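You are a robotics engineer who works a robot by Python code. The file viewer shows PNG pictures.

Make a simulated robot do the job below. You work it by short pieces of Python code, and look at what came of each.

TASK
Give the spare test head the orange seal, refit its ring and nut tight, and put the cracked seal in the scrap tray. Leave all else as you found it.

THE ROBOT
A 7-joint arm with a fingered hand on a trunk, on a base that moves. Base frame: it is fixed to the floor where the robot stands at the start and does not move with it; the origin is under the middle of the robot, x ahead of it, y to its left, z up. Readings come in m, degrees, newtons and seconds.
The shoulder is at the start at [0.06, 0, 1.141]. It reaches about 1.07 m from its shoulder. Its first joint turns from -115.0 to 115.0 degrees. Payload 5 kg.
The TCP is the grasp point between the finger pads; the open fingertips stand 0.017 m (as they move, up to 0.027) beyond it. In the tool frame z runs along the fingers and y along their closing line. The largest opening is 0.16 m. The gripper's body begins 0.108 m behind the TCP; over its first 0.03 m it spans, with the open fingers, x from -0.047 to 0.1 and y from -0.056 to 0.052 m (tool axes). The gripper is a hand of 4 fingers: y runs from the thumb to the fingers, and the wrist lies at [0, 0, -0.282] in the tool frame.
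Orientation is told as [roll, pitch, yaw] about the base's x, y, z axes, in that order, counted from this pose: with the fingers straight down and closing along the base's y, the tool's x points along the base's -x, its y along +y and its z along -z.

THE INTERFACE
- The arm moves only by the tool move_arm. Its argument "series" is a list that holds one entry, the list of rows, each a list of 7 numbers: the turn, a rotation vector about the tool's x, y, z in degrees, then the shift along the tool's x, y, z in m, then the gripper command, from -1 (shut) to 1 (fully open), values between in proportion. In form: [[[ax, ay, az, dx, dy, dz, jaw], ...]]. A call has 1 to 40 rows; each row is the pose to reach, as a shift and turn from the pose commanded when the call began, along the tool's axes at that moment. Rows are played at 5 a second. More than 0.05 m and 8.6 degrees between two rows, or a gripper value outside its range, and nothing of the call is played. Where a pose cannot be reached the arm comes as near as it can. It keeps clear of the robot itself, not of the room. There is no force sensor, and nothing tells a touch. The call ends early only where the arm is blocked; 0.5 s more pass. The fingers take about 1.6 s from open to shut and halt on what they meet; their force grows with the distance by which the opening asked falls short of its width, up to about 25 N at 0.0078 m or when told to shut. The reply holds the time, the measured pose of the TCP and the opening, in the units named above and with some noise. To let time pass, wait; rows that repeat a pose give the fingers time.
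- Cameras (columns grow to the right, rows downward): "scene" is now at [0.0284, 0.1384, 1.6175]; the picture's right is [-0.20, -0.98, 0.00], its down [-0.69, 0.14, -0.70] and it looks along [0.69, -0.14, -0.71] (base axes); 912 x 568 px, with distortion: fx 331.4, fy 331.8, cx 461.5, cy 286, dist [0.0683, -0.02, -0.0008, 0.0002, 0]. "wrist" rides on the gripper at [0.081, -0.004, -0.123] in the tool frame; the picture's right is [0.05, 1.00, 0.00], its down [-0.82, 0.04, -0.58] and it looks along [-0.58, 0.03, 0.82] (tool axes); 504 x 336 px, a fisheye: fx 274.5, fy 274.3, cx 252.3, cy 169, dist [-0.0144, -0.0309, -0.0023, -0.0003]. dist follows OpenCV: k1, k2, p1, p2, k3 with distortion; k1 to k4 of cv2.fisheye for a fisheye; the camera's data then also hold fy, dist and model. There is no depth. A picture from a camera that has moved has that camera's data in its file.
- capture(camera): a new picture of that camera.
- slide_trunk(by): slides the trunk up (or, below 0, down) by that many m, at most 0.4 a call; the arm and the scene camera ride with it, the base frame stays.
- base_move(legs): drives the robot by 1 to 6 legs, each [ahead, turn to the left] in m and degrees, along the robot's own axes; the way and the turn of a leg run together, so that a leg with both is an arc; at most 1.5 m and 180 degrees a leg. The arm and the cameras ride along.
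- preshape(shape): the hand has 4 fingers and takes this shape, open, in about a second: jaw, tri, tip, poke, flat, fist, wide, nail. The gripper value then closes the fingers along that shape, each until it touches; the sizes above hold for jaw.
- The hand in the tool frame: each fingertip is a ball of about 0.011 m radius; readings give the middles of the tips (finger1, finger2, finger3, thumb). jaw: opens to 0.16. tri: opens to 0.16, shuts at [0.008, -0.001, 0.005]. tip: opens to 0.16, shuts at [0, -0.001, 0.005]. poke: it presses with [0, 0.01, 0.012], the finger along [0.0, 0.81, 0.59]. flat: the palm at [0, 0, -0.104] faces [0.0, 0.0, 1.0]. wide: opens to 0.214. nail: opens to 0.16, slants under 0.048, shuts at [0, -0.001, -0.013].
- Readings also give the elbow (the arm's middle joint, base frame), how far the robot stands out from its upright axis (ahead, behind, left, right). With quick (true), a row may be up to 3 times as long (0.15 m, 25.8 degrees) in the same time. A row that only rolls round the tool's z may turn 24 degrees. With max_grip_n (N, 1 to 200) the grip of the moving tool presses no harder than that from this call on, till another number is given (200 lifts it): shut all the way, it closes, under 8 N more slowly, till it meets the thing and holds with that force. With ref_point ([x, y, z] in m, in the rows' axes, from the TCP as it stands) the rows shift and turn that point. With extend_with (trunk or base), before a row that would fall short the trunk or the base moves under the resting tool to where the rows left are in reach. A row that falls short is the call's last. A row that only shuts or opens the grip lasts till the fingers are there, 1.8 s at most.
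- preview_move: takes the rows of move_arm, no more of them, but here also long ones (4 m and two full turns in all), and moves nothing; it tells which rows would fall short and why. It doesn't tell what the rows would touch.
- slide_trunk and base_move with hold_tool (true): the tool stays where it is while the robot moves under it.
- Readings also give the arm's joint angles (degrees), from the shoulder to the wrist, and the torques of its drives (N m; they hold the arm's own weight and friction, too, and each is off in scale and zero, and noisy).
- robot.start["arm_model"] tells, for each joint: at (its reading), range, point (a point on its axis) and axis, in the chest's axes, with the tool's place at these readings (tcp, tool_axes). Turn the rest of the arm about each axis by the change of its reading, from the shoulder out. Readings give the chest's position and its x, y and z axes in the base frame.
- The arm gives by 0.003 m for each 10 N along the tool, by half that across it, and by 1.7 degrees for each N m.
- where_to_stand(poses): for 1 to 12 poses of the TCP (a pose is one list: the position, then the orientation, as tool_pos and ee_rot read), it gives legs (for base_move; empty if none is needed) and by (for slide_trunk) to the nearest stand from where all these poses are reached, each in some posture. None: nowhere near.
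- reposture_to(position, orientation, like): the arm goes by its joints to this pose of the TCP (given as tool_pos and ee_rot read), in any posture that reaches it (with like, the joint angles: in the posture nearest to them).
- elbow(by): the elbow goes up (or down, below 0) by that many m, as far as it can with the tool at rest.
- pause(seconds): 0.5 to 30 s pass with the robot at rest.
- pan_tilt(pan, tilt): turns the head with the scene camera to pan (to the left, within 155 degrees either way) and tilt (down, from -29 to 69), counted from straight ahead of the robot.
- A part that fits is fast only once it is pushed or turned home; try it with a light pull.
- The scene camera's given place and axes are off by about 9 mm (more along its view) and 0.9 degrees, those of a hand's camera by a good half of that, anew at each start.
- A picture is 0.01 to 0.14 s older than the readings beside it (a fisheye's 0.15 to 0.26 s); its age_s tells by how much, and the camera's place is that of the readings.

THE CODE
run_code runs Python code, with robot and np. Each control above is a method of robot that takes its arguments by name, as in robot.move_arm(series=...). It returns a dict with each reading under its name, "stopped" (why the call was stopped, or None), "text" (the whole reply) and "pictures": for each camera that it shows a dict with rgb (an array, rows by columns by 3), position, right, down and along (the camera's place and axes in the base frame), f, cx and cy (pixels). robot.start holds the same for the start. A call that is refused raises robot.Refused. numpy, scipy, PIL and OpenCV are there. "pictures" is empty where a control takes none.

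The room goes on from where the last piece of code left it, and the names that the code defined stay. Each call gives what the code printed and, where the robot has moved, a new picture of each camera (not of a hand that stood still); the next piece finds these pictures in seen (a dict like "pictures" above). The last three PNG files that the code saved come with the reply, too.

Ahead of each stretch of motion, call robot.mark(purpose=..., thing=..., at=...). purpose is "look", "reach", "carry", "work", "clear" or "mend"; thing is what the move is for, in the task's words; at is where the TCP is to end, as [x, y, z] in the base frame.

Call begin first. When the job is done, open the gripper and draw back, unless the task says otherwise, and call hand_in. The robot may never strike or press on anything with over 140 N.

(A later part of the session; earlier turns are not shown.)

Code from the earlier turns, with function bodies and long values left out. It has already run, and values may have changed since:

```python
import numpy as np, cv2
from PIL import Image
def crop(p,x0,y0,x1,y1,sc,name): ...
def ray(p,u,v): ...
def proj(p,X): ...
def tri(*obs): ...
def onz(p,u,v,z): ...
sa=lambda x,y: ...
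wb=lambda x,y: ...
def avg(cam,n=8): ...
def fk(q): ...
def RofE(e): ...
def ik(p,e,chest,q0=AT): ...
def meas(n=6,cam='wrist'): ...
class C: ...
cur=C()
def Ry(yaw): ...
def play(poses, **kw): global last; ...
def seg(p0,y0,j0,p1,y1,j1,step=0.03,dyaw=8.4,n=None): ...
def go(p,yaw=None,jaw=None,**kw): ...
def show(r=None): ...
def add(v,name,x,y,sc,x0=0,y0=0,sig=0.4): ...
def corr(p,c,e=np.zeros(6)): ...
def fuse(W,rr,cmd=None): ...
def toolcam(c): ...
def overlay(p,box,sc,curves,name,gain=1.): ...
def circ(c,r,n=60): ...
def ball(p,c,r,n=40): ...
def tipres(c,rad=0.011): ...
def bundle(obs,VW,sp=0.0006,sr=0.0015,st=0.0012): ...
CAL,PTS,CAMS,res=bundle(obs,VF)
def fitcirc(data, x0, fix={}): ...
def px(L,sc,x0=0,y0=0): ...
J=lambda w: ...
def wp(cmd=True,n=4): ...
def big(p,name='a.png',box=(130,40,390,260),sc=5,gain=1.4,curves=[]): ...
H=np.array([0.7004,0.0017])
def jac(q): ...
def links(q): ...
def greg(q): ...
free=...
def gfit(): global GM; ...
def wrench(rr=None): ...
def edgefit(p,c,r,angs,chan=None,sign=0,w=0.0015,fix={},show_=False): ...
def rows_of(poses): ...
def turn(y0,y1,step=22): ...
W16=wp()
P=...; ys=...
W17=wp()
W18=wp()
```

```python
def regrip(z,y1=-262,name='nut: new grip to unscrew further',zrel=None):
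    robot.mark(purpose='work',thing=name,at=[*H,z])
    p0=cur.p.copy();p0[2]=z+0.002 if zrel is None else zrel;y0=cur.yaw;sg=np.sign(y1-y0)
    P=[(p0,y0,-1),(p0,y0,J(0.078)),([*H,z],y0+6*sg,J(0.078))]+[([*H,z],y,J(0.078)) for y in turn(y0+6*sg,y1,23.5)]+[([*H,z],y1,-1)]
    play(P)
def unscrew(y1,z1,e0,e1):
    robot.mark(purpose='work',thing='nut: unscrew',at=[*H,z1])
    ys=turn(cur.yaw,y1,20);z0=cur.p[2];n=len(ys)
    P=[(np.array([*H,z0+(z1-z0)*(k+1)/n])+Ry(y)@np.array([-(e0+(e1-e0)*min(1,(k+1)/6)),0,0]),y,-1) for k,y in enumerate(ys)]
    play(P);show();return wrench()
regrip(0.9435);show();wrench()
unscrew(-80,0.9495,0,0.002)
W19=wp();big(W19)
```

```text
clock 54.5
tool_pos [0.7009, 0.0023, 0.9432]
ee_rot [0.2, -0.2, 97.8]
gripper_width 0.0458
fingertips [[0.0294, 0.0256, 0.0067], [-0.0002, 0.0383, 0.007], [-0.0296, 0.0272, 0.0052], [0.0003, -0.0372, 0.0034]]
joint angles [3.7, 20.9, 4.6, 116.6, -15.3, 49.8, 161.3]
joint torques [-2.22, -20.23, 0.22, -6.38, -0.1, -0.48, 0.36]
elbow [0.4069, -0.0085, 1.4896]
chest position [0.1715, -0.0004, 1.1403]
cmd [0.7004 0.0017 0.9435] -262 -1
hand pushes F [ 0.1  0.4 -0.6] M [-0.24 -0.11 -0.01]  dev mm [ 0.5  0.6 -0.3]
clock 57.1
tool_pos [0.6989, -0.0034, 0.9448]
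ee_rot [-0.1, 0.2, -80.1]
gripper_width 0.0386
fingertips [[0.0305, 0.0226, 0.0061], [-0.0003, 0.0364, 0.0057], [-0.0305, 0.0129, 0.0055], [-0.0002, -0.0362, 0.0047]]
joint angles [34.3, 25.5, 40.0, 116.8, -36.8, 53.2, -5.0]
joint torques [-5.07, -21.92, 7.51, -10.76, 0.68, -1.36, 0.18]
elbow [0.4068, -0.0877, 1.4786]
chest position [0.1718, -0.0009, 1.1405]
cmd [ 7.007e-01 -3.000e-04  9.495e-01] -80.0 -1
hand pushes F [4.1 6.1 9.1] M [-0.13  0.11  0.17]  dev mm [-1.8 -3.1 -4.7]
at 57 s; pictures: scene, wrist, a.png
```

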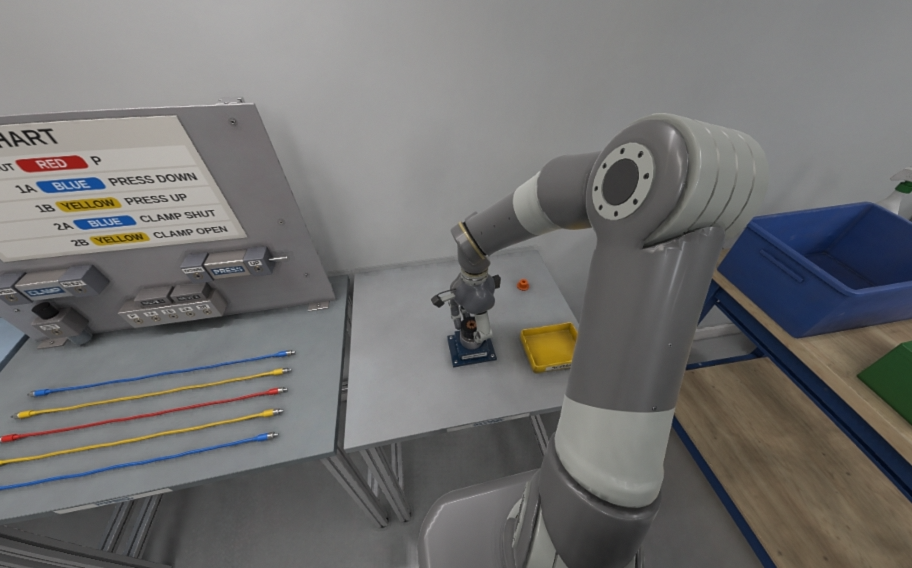

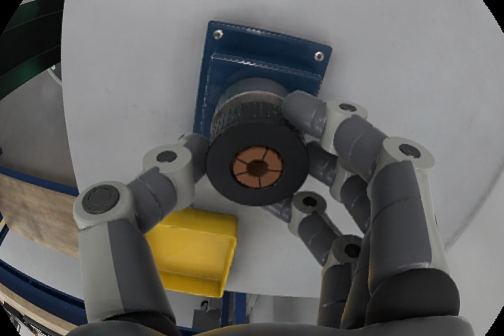

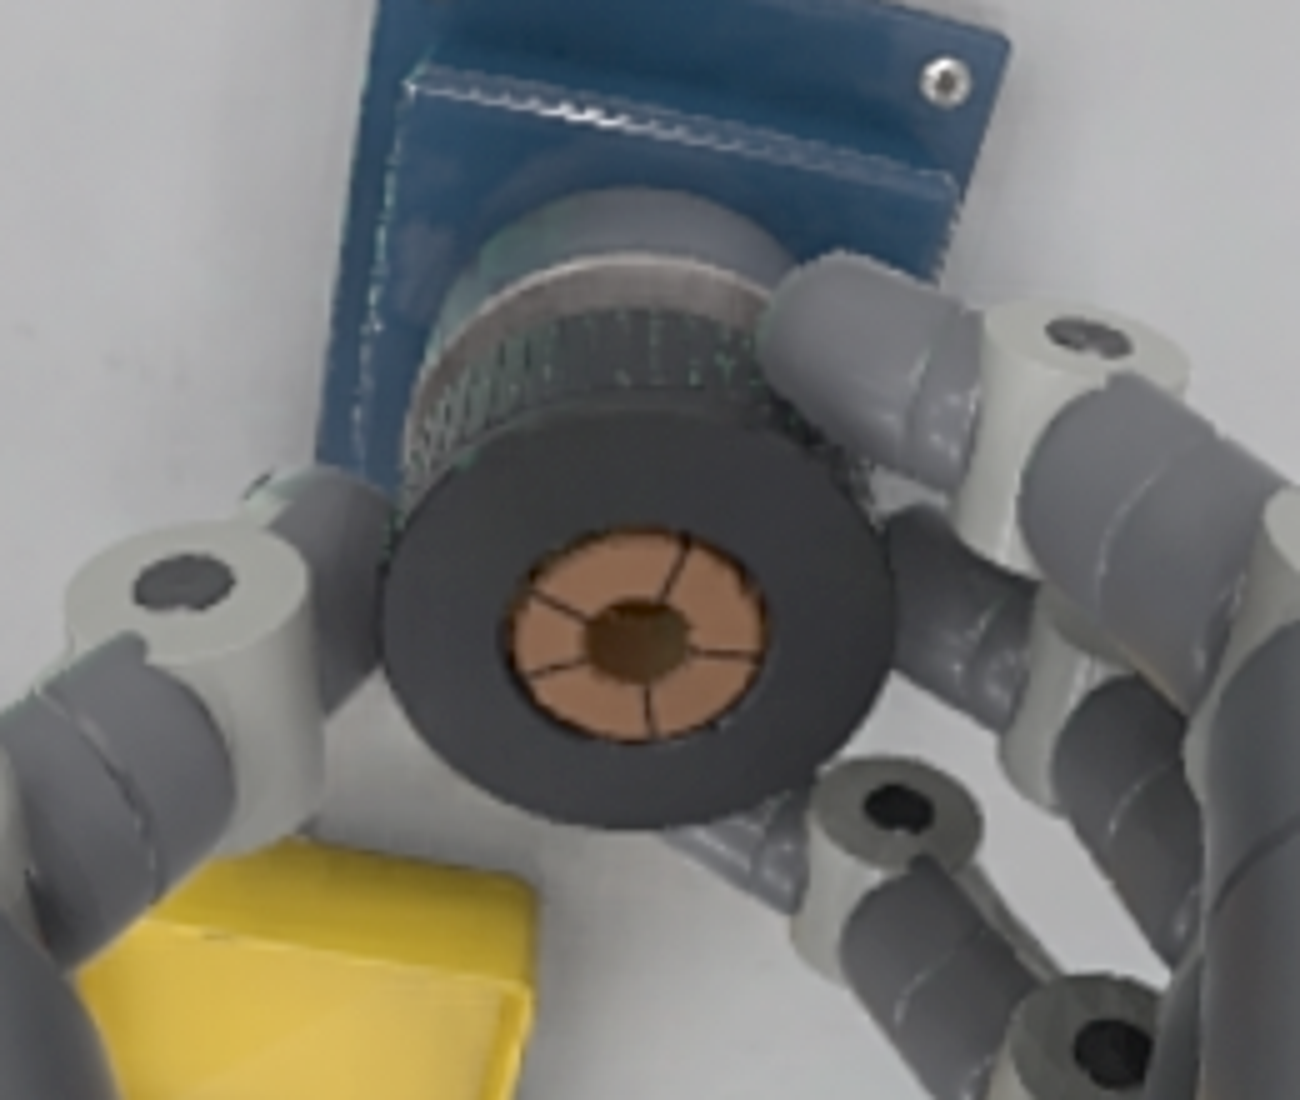

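```python
H=np.array([0.7000,0.0007])
play_prev=cur.p.copy()
robot.mark(purpose='work',thing='nut: unscrew',at=[*H,0.950])
ys=[-74]+turn(-74,98,19)
P=[(np.array([*H,0.950])+Ry(y)@np.array([-0.003,0,0]),y,-1) for k,y in enumerate(ys)]
play(P);show();wrench()
W20=wp();big(W20)
```

```text
clock 60.0
tool_pos [0.7014, 0.0029, 0.9473]
ee_rot [0.1, 0.0, 97.9]
gripper_width 0.038
fingertips [[0.0305, 0.0226, 0.0061], [0.0003, 0.0362, 0.0073], [-0.0305, 0.0129, 0.0055], [-0.0002, -0.0362, 0.0047]]
joint angles [53.8, 41.2, 68.9, 116.5, -65.4, 66.7, -166.7]
joint torques [-3.44, -18.87, 10.49, -5.97, 0.86, 0.36, 0.33]
elbow [0.4187, -0.1909, 1.4235]
chest position [0.1727, 0.0002, 1.1416]
cmd [0.6996 0.0037 0.95  ] 98.0 -1
hand pushes F [-2.3  2.7  8.4] M [-0.15  0.3   0.01]  dev mm [ 1.8 -0.8 -2.7]
at 60 s; pictures: scene, wrist, a.png
```

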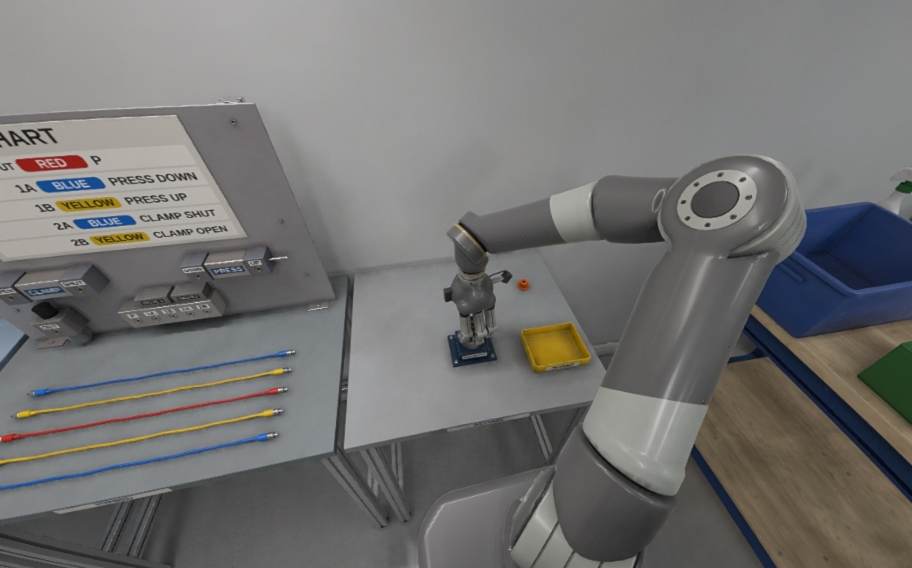

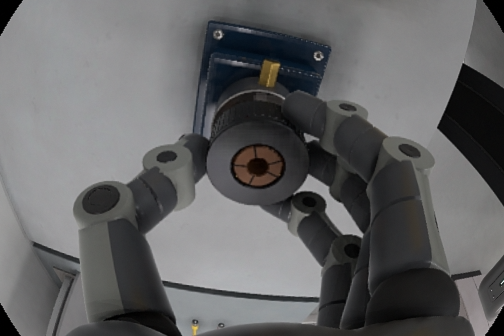

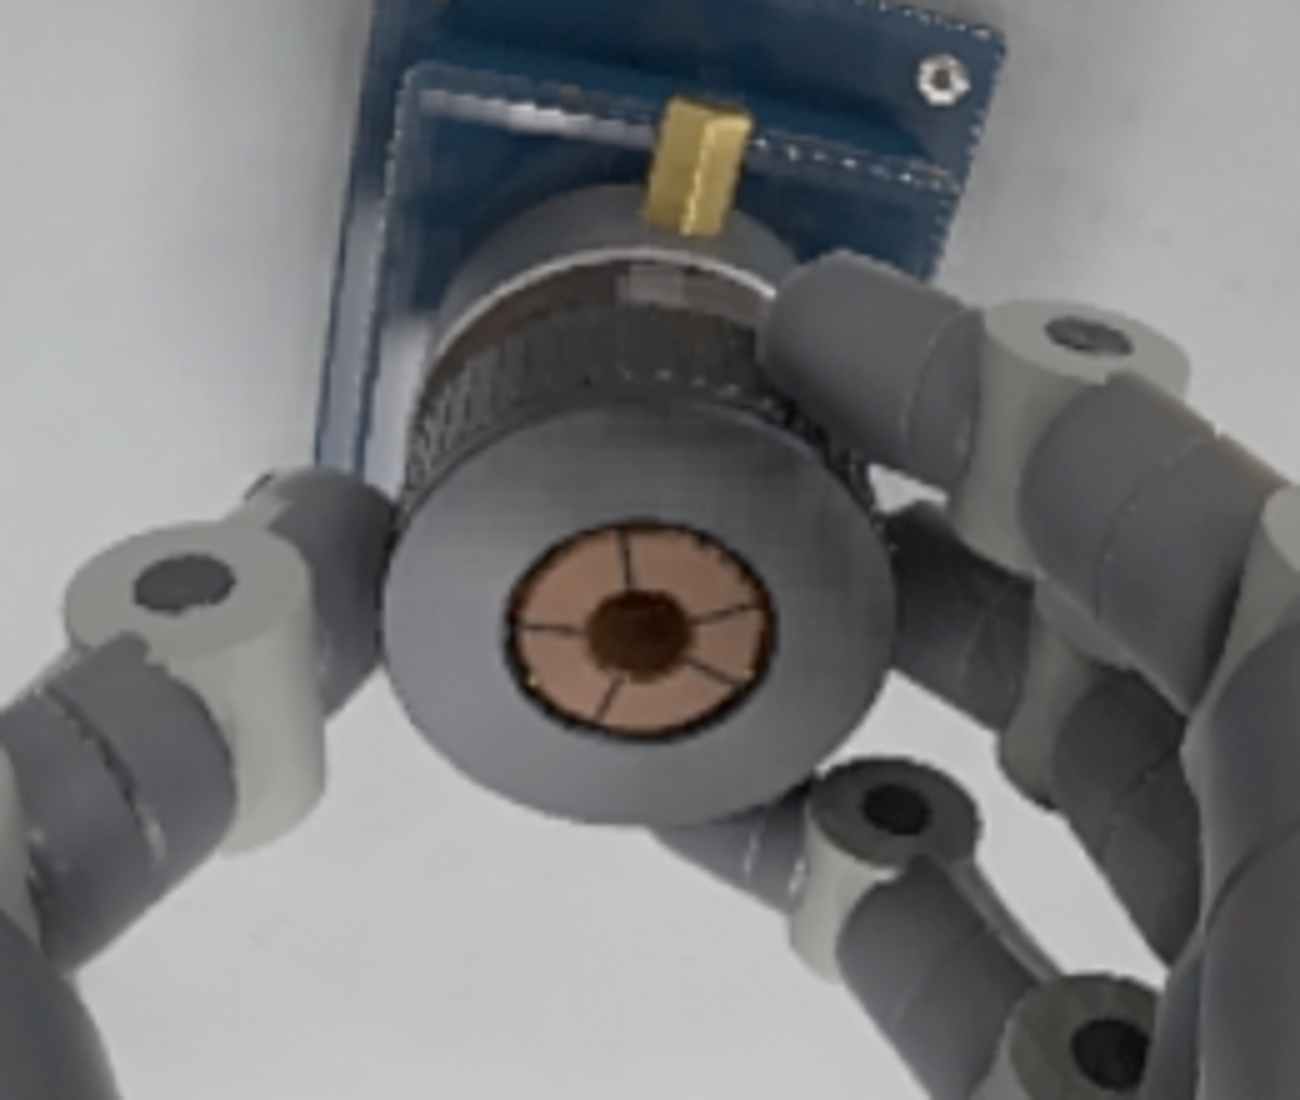

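```python
H=np.array([0.7002,0.0010])
regrip(0.945);show();wrench()
w=unscrew(-80,0.951,0,0.003)
W21=wp();big(W21)
```

```text
clock 67.1
tool_pos [0.6996, 0.0007, 0.945]
ee_rot [0.2, 0.1, 97.8]
gripper_width 0.0465
fingertips [[0.0303, 0.0282, 0.0064], [0.0, 0.0375, 0.0057], [-0.0296, 0.0273, 0.0052], [0.0001, -0.0395, 0.0044]]
joint angles [3.5, 20.7, 4.4, 116.6, -15.6, 49.9, 161.3]
joint torques [-1.77, -20.49, 0.04, -6.68, 0.03, -0.51, 0.37]
elbow [0.4027, -0.01, 1.4899]
chest position [0.1706, -0.0001, 1.1413]
cmd [0.7002 0.001  0.945 ] -262 -1
hand pushes F [0.1 0.2 0. ] M [ 0.11 -0.09 -0.03]  dev mm [-0.6 -0.3  0. ]
clock 69.8
tool_pos [0.7014, -0.0023, 0.9499]
ee_rot [0.0, -0.2, -79.9]
gripper_width 0.0376
fingertips [[0.0304, 0.0222, 0.0066], [0.0003, 0.0359, 0.0058], [-0.0297, 0.0129, 0.0049], [0.0003, -0.0363, 0.0039]]
joint angles [34.5, 25.2, 40.4, 116.4, -37.0, 53.8, -5.1]
joint torques [-2.72, -18.6, 3.18, -7.05, 0.02, -0.49, 0.46]
elbow [0.4028, -0.0877, 1.4756]
chest position [0.171, -0.0009, 1.1408]
cmd [ 0.7007 -0.002   0.951 ] -80.0 -1
hand pushes F [ 1.   1.1 -0.2] M [-0.12  0.13 -0.12]  dev mm [ 0.7 -0.3 -1.1]
at 70 s; pictures: scene, wrist, a.png
```

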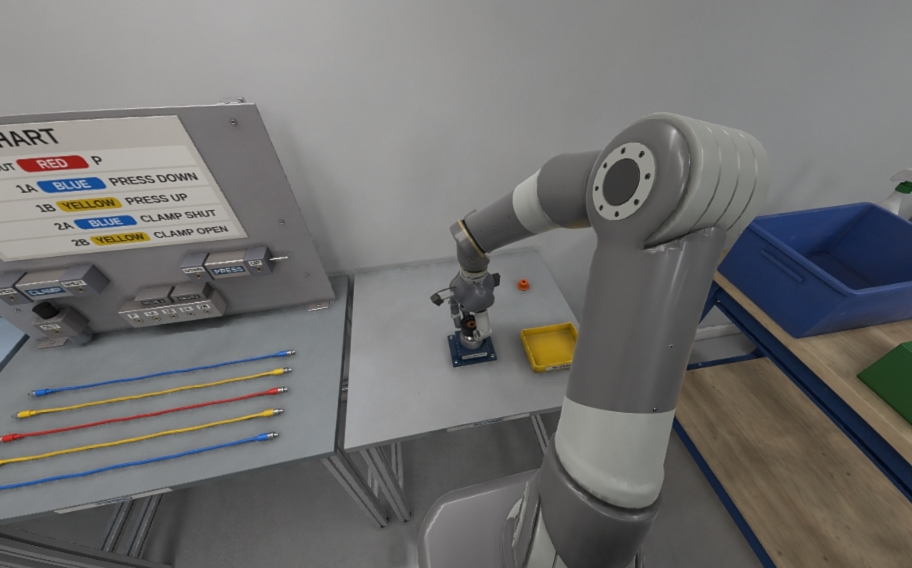

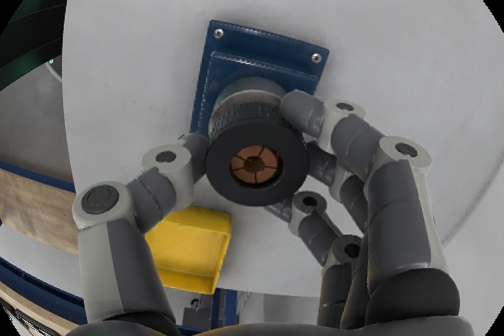

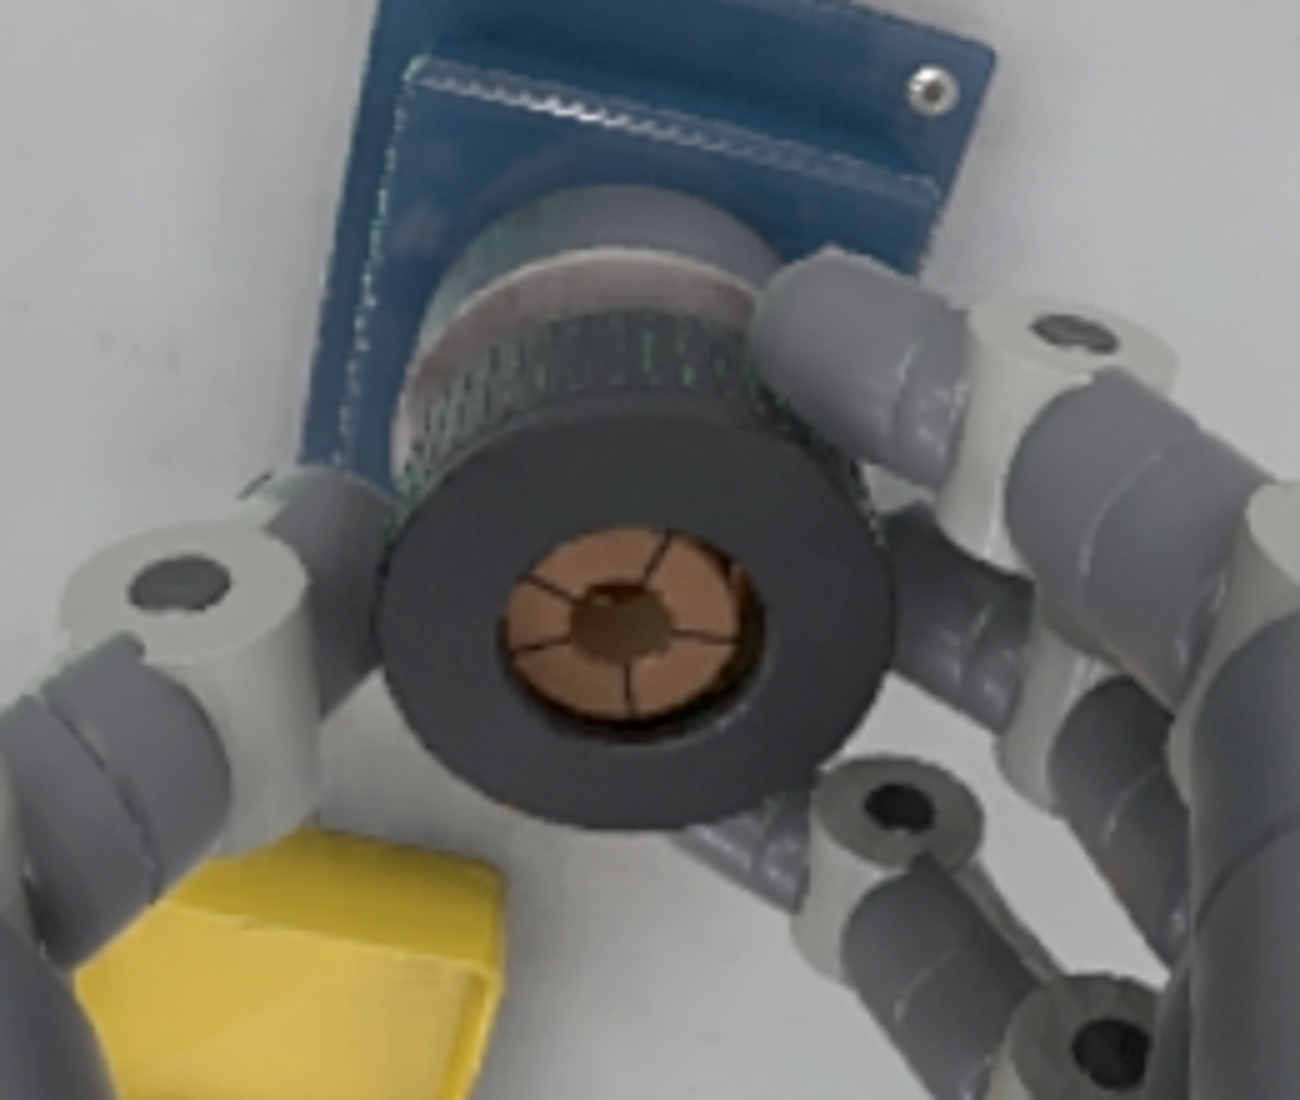

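```python
free.append((last['joint angles'],last['joint torques']))
robot.mark(purpose='carry',thing='nut',at=[0.70,-0.002,1.0])
P=[([0.6998,-0.002,z],-80,-1) for z in (0.955,0.962,0.972,0.985,0.997,1.003)]
play(P);show();wrench()
W22=wp();big(W22,box=(130,10,390,230))
S2=avg('scene',8);crop(S2,430,280,520,375,11,'b.png')
```

```text
clock 71.4
tool_pos [0.7, -0.0023, 1.004]
ee_rot [0.1, -0.3, -80.1]
gripper_width 0.0376
fingertips [[0.0304, 0.0222, 0.0066], [0.0003, 0.0359, 0.0058], [-0.0296, 0.0141, 0.0051], [0.0003, -0.0363, 0.0039]]
joint angles [37.0, 19.6, 42.8, 114.3, -33.4, 61.1, -11.8]
joint torques [-1.79, -16.78, 3.01, -7.44, -0.14, -0.37, 0.42]
elbow [0.3734, -0.074, 1.4969]
chest position [0.1709, -0.0008, 1.1407]
cmd [ 0.6998 -0.002   1.003 ] -80 -1
hand pushes F [ 0.   0.3 -0.3] M [-0.12  0.05 -0.07]  dev mm [ 0.2 -0.3  1. ]
at 71 s; pictures: scene, wrist, a.png, b.png
```

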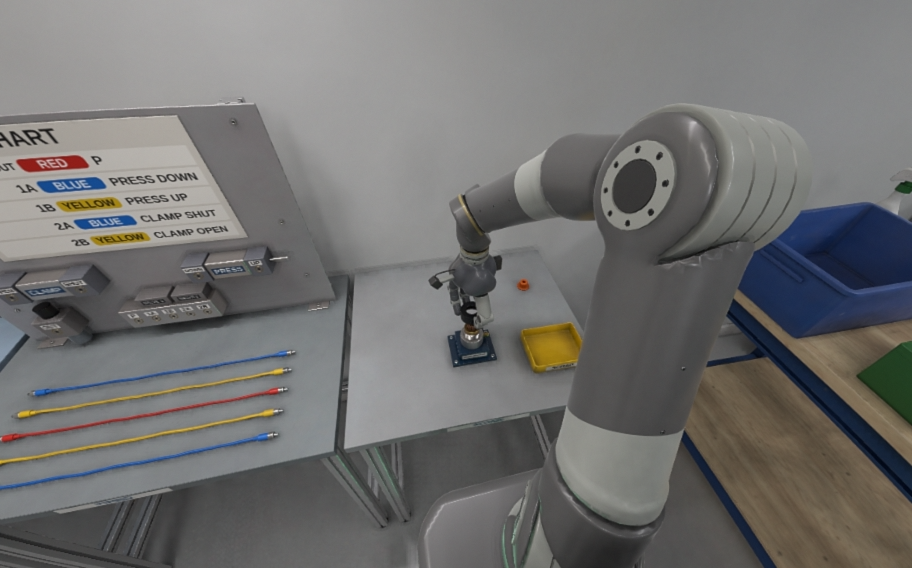

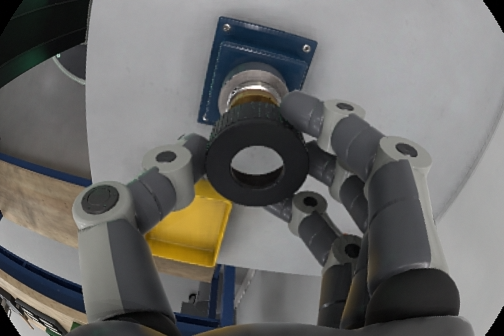

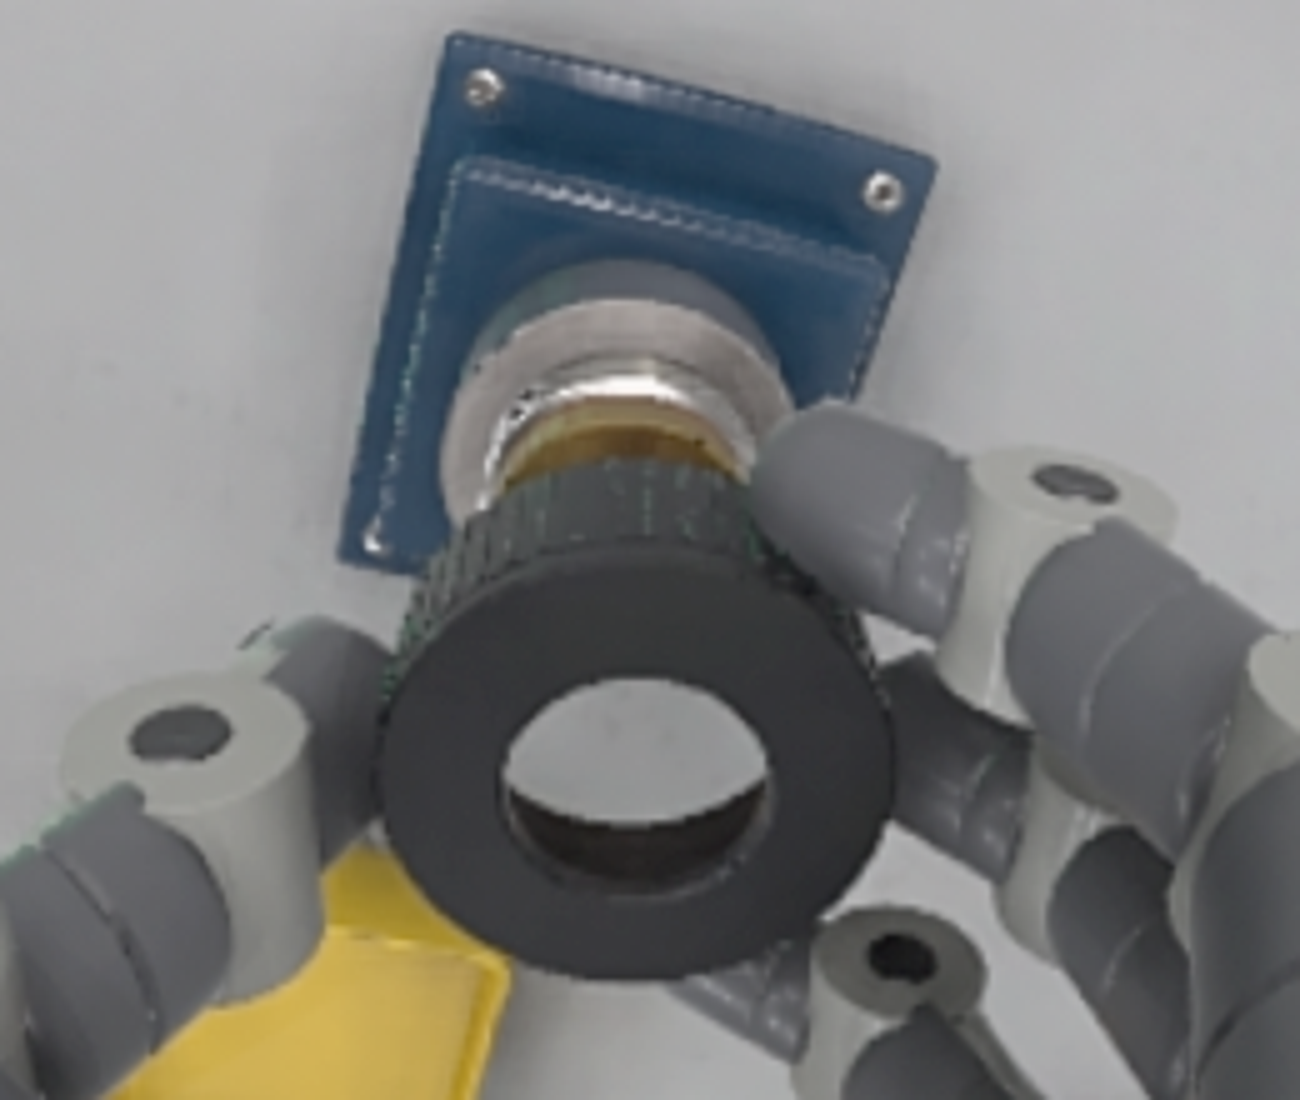

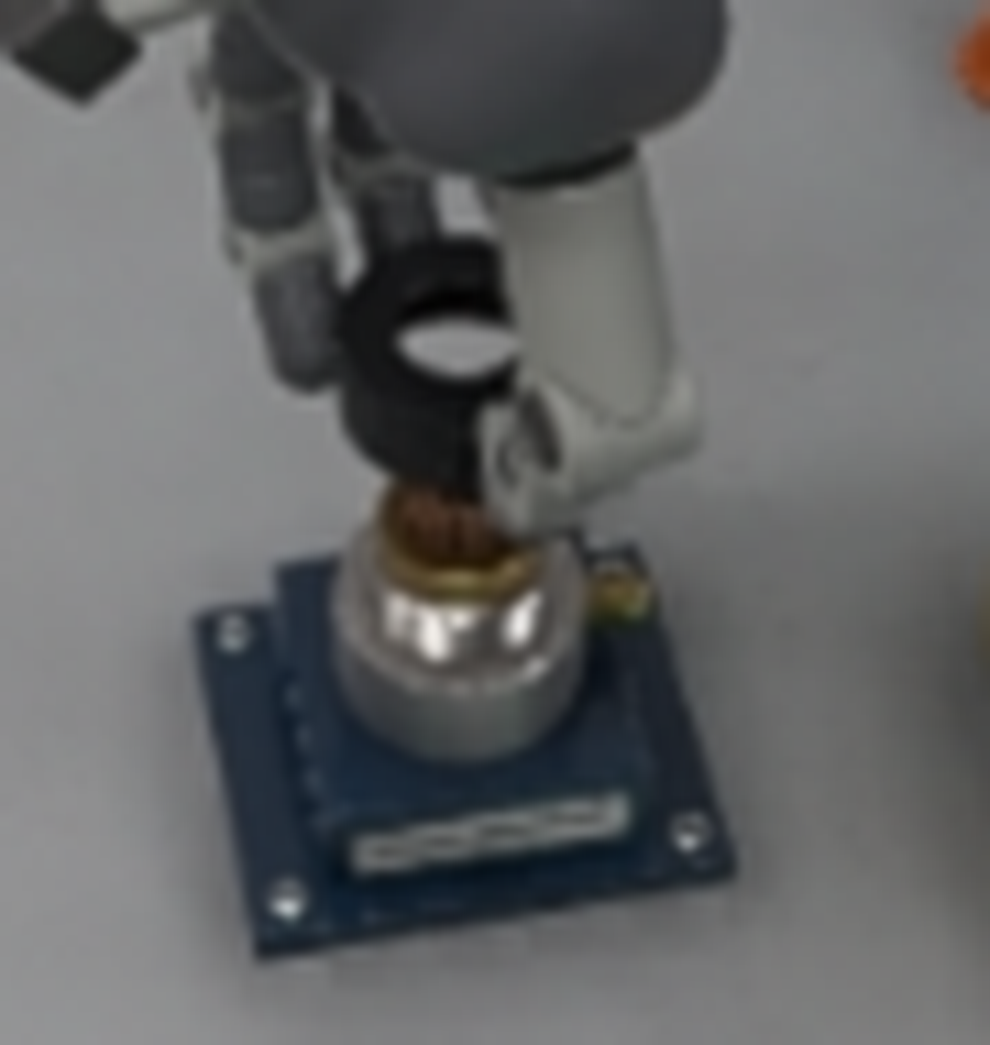

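```python
free.append((last['joint angles'],last['joint torques']))
tc=toolcam(CAL)
def tcam(W): q=dict(tc);q['rgb']=W['rgb'];return q
topn=px([(380,762),(405,665),(480,590),(635,557),(790,595),(865,670),(893,765),(865,865),(775,950),(635,981),(490,945),(410,865)],5,130,10)
Tn=fitcirc([(tc,topn)],[0,0,-0.01,0.028],{3:0.028});print(Tn)
c=Tn[0][:3]
cs=[(circ(c,0.028),'red')]+[(circ(c+[0,0,d],0.0285),col) for d,col in((0.02,'yellow'),(0.025,'cyan'),(0.03,'lime'))]+[(circ(c+[0,0,d],0.0235),col) for d,col in((0.025,'blue'),(0.03,'magenta'))]
big(tcam(W22),box=(190,80,325,215),sc=8,curves=cs,gain=2)
# table height from the new seal's flange and the tray
for k in('W1','W2'): 
    p=CAMS[k];uv=proj(p,PTS['new'])[0].astype(int)
    cs=[(circ([*PTS['new'][:2],z],0.02,30),col) for z,col in((0.83,'blue'),(0.84,'lime'))]+[(circ(PTS['new'],0.013,30),'yellow')]
    overlay(p,(uv[0]-18,uv[1]-22,uv[0]+18,uv[1]+14),16,cs,k+'.png')
im=Image.new('RGB',(1152,576));im.paste(Image.open('W1.png'),(0,0));im.paste(Image.open('W2.png'),(576,0));im.save('b.png')
import os;os.remove('W1.png');os.remove('W2.png')
```

```text
(array([-0.0003,  0.0008, -0.008 ,  0.028 ]), np.float64(0.31))
at 71 s; pictures: a.png, b.png
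```

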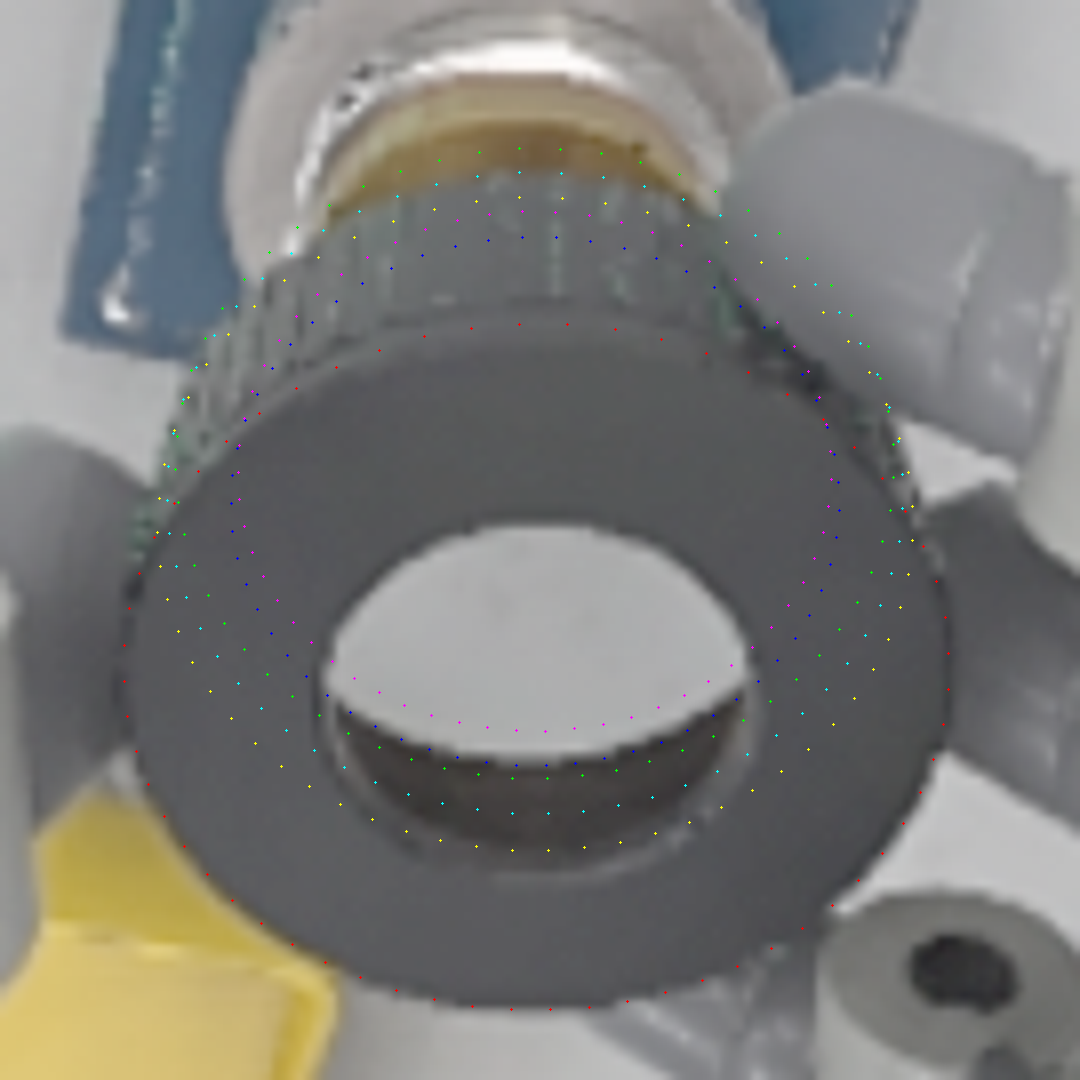

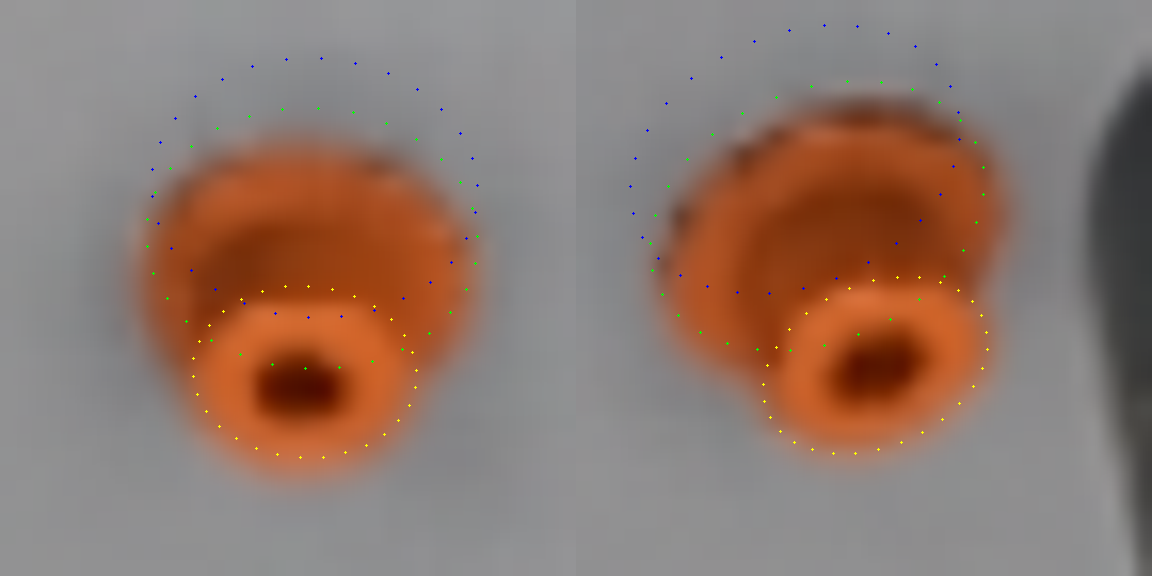

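```python
from scipy.interpolate import CubicSpline,PchipInterpolator
def path(pts,yaw1=None,jaw1=None,step=0.035,end=0.35,start=0.5,jspan=(0,1),yspan=(0,1)):
    pts=np.array([cur.p]+[np.array(p,float) for p in pts]);yaw1=cur.yaw if yaw1 is None else yaw1;jaw1=cur.jaw if jaw1 is None else jaw1
    d=np.r_[0,np.cumsum(np.linalg.norm(np.diff(pts,axis=0),axis=1))]
    f=PchipInterpolator(d,pts);tt=np.linspace(0,d[-1],400);X=f(tt);sl=np.r_[0,np.cumsum(np.linalg.norm(np.diff(X,axis=0),axis=1))];L=sl[-1]
    n=1
    while True:
        w=np.ones(n)
        if n>2: w[0]=start;w[-1]=end
        if n>4: w[-2]=(1+end)/2
        u=np.cumsum(w)/w.sum();fy=np.clip((u-yspan[0])/(yspan[1]-yspan[0]),0,1)
        if L*w.max()/w.sum()<=step and np.abs(np.diff(np.r_[0,fy])).max()*abs(yaw1-cur.yaw)<=8.5: break
        n+=1
    fj=np.clip((u-jspan[0])/(jspan[1]-jspan[0]),0,1)
    return [(f(np.interp(a*L,sl,tt)),cur.yaw+(yaw1-cur.yaw)*b,cur.jaw+(jaw1-cur.jaw)*c) for a,b,c in zip(u,fy,fj)]
NUT=np.array([0.655,0.16])
robot.mark(purpose='carry',thing='nut',at=[*NUT,0.86])
play(path([[0.685,0.07,1.0],[0.66,0.15,0.94],[*NUT,0.89],[*NUT,0.866]],yaw1=-45,yspan=(0,0.85)));show();wrench()
W23=wp();big(W23,box=(130,10,390,230))
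S3=avg('scene',8);crop(S3,385,290,510,385,10,'b.png')
```

```text
clock 73.5
tool_pos [0.6558, 0.1613, 0.8682]
ee_rot [0.4, 0.4, -45.3]
gripper_width 0.0376
fingertips [[0.0296, 0.0215, 0.0059], [0.0003, 0.0359, 0.0058], [-0.0296, 0.0141, 0.0051], [0.0003, -0.0363, 0.0039]]
joint angles [14.6, 34.9, 41.3, 120.8, -48.9, 43.6, -3.7]
joint torques [-1.06, -17.19, 2.62, -2.81, -0.25, 0.1, 0.36]
elbow [0.4757, -0.0367, 1.4428]
chest position [0.1705, -0.0009, 1.1408]
cmd [0.655 0.16  0.866] -45.0 -1.0
hand pushes F [-0.3 -2.2 -6.9] M [-0.26  0.06 -0.01]  dev mm [0.8 1.3 2.2]
at 74 s; pictures: scene, wrist, a.png, b.png
```

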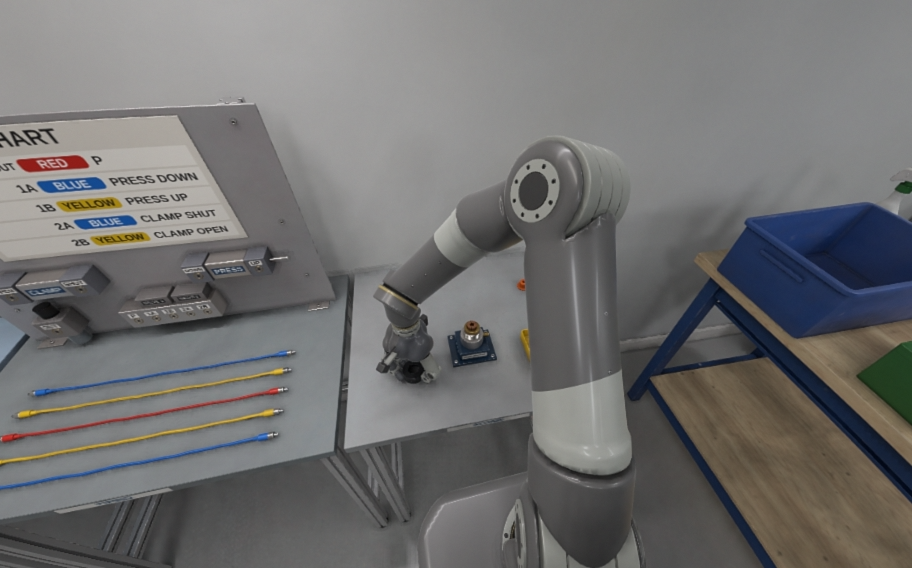

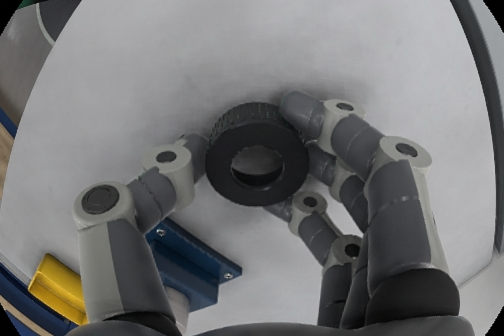

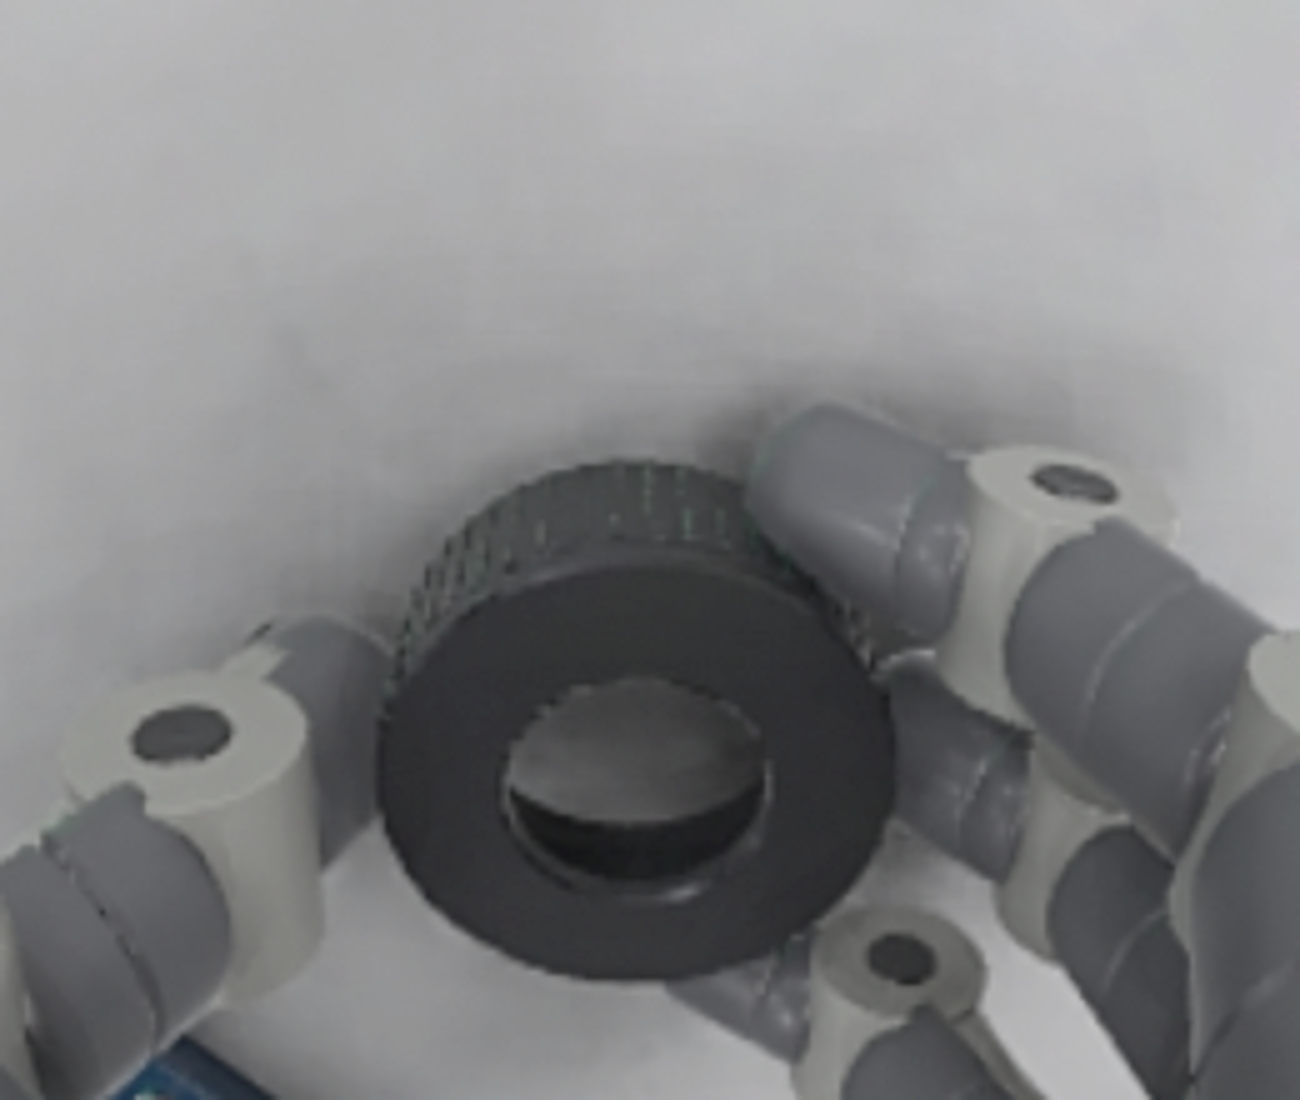

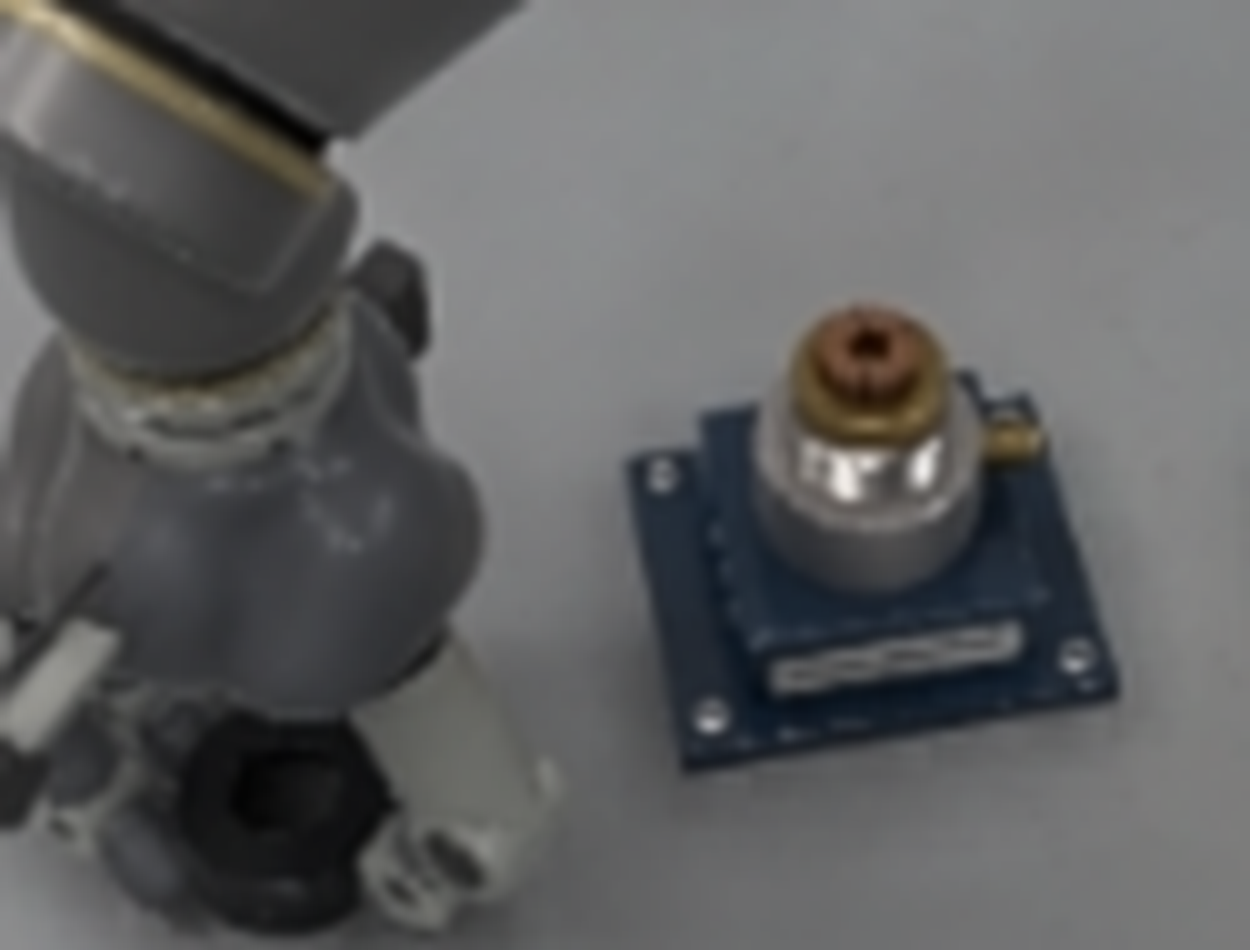

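```python
robot.mark(purpose='clear',thing='nut',at=[*NUT,0.93])
play([([0.6555,0.1608,0.8685],-45,-1),([0.6555,0.1608,0.8685],-45,J(0.08))]+[([0.6555,0.1608,z],-45,J(0.085)) for z in (0.88,0.905)])
W24=wp();show()
robot.mark(purpose='reach',thing='ring',at=[*H,0.985])
play(path([[0.66,0.145,0.96],[0.685,0.06,0.995],[*H,0.985]],yaw1=0,jaw1=J(0.11)));show();wrench()
robot.pause(seconds=0.5)
W25=wp();big(W25,box=(180,30,330,190),sc=7)
big(W24,'b.png')
```

```text
clock 75.6
tool_pos [0.6569, 0.161, 0.9054]
ee_rot [-0.1, -0.1, -45.4]
gripper_width 0.0857
fingertips [[0.0307, 0.0526, 0.0063], [-0.0002, 0.0537, 0.0069], [-0.0301, 0.0531, 0.0062], [-0.0001, -0.0559, 0.0039]]
joint angles [18.0, 31.1, 45.7, 120.5, -46.5, 48.7, -7.9]
joint torques [-2.86, -18.67, 4.62, -5.49, -0.2, -0.43, 0.3]
elbow [0.4517, -0.0436, 1.4608]
chest position [0.1711, -0.0008, 1.1407]
cmd [0.6555 0.1608 0.905 ] -45 0.0625
clock 77.7
tool_pos [0.7007, -0.0004, 0.9861]
ee_rot [0.0, -0.2, 0.1]
gripper_width 0.1087
fingertips [[0.0296, 0.0648, 0.0071], [-0.0004, 0.0645, 0.0071], [-0.0294, 0.0647, 0.0056], [-0.0003, -0.0675, 0.0047]]
joint angles [48.9, 28.1, 59.0, 115.2, -47.0, 62.5, -81.1]
joint torques [-1.49, -15.97, 5.61, -6.85, 0.03, -0.38, 0.32]
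elbow [0.3864, -0.1256, 1.4742]
chest position [0.1709, -0.0007, 1.1411]
cmd [0.7002 0.001  0.985 ] -7.105427357601002e-15 0.37499999999999994
hand pushes F [-0.   0.1  0.2] M [0.08 0.08 0.03]  dev mm [ 0.5 -1.4  1.1]
at 78 s; pictures: scene, wrist, a.png, b.png
```

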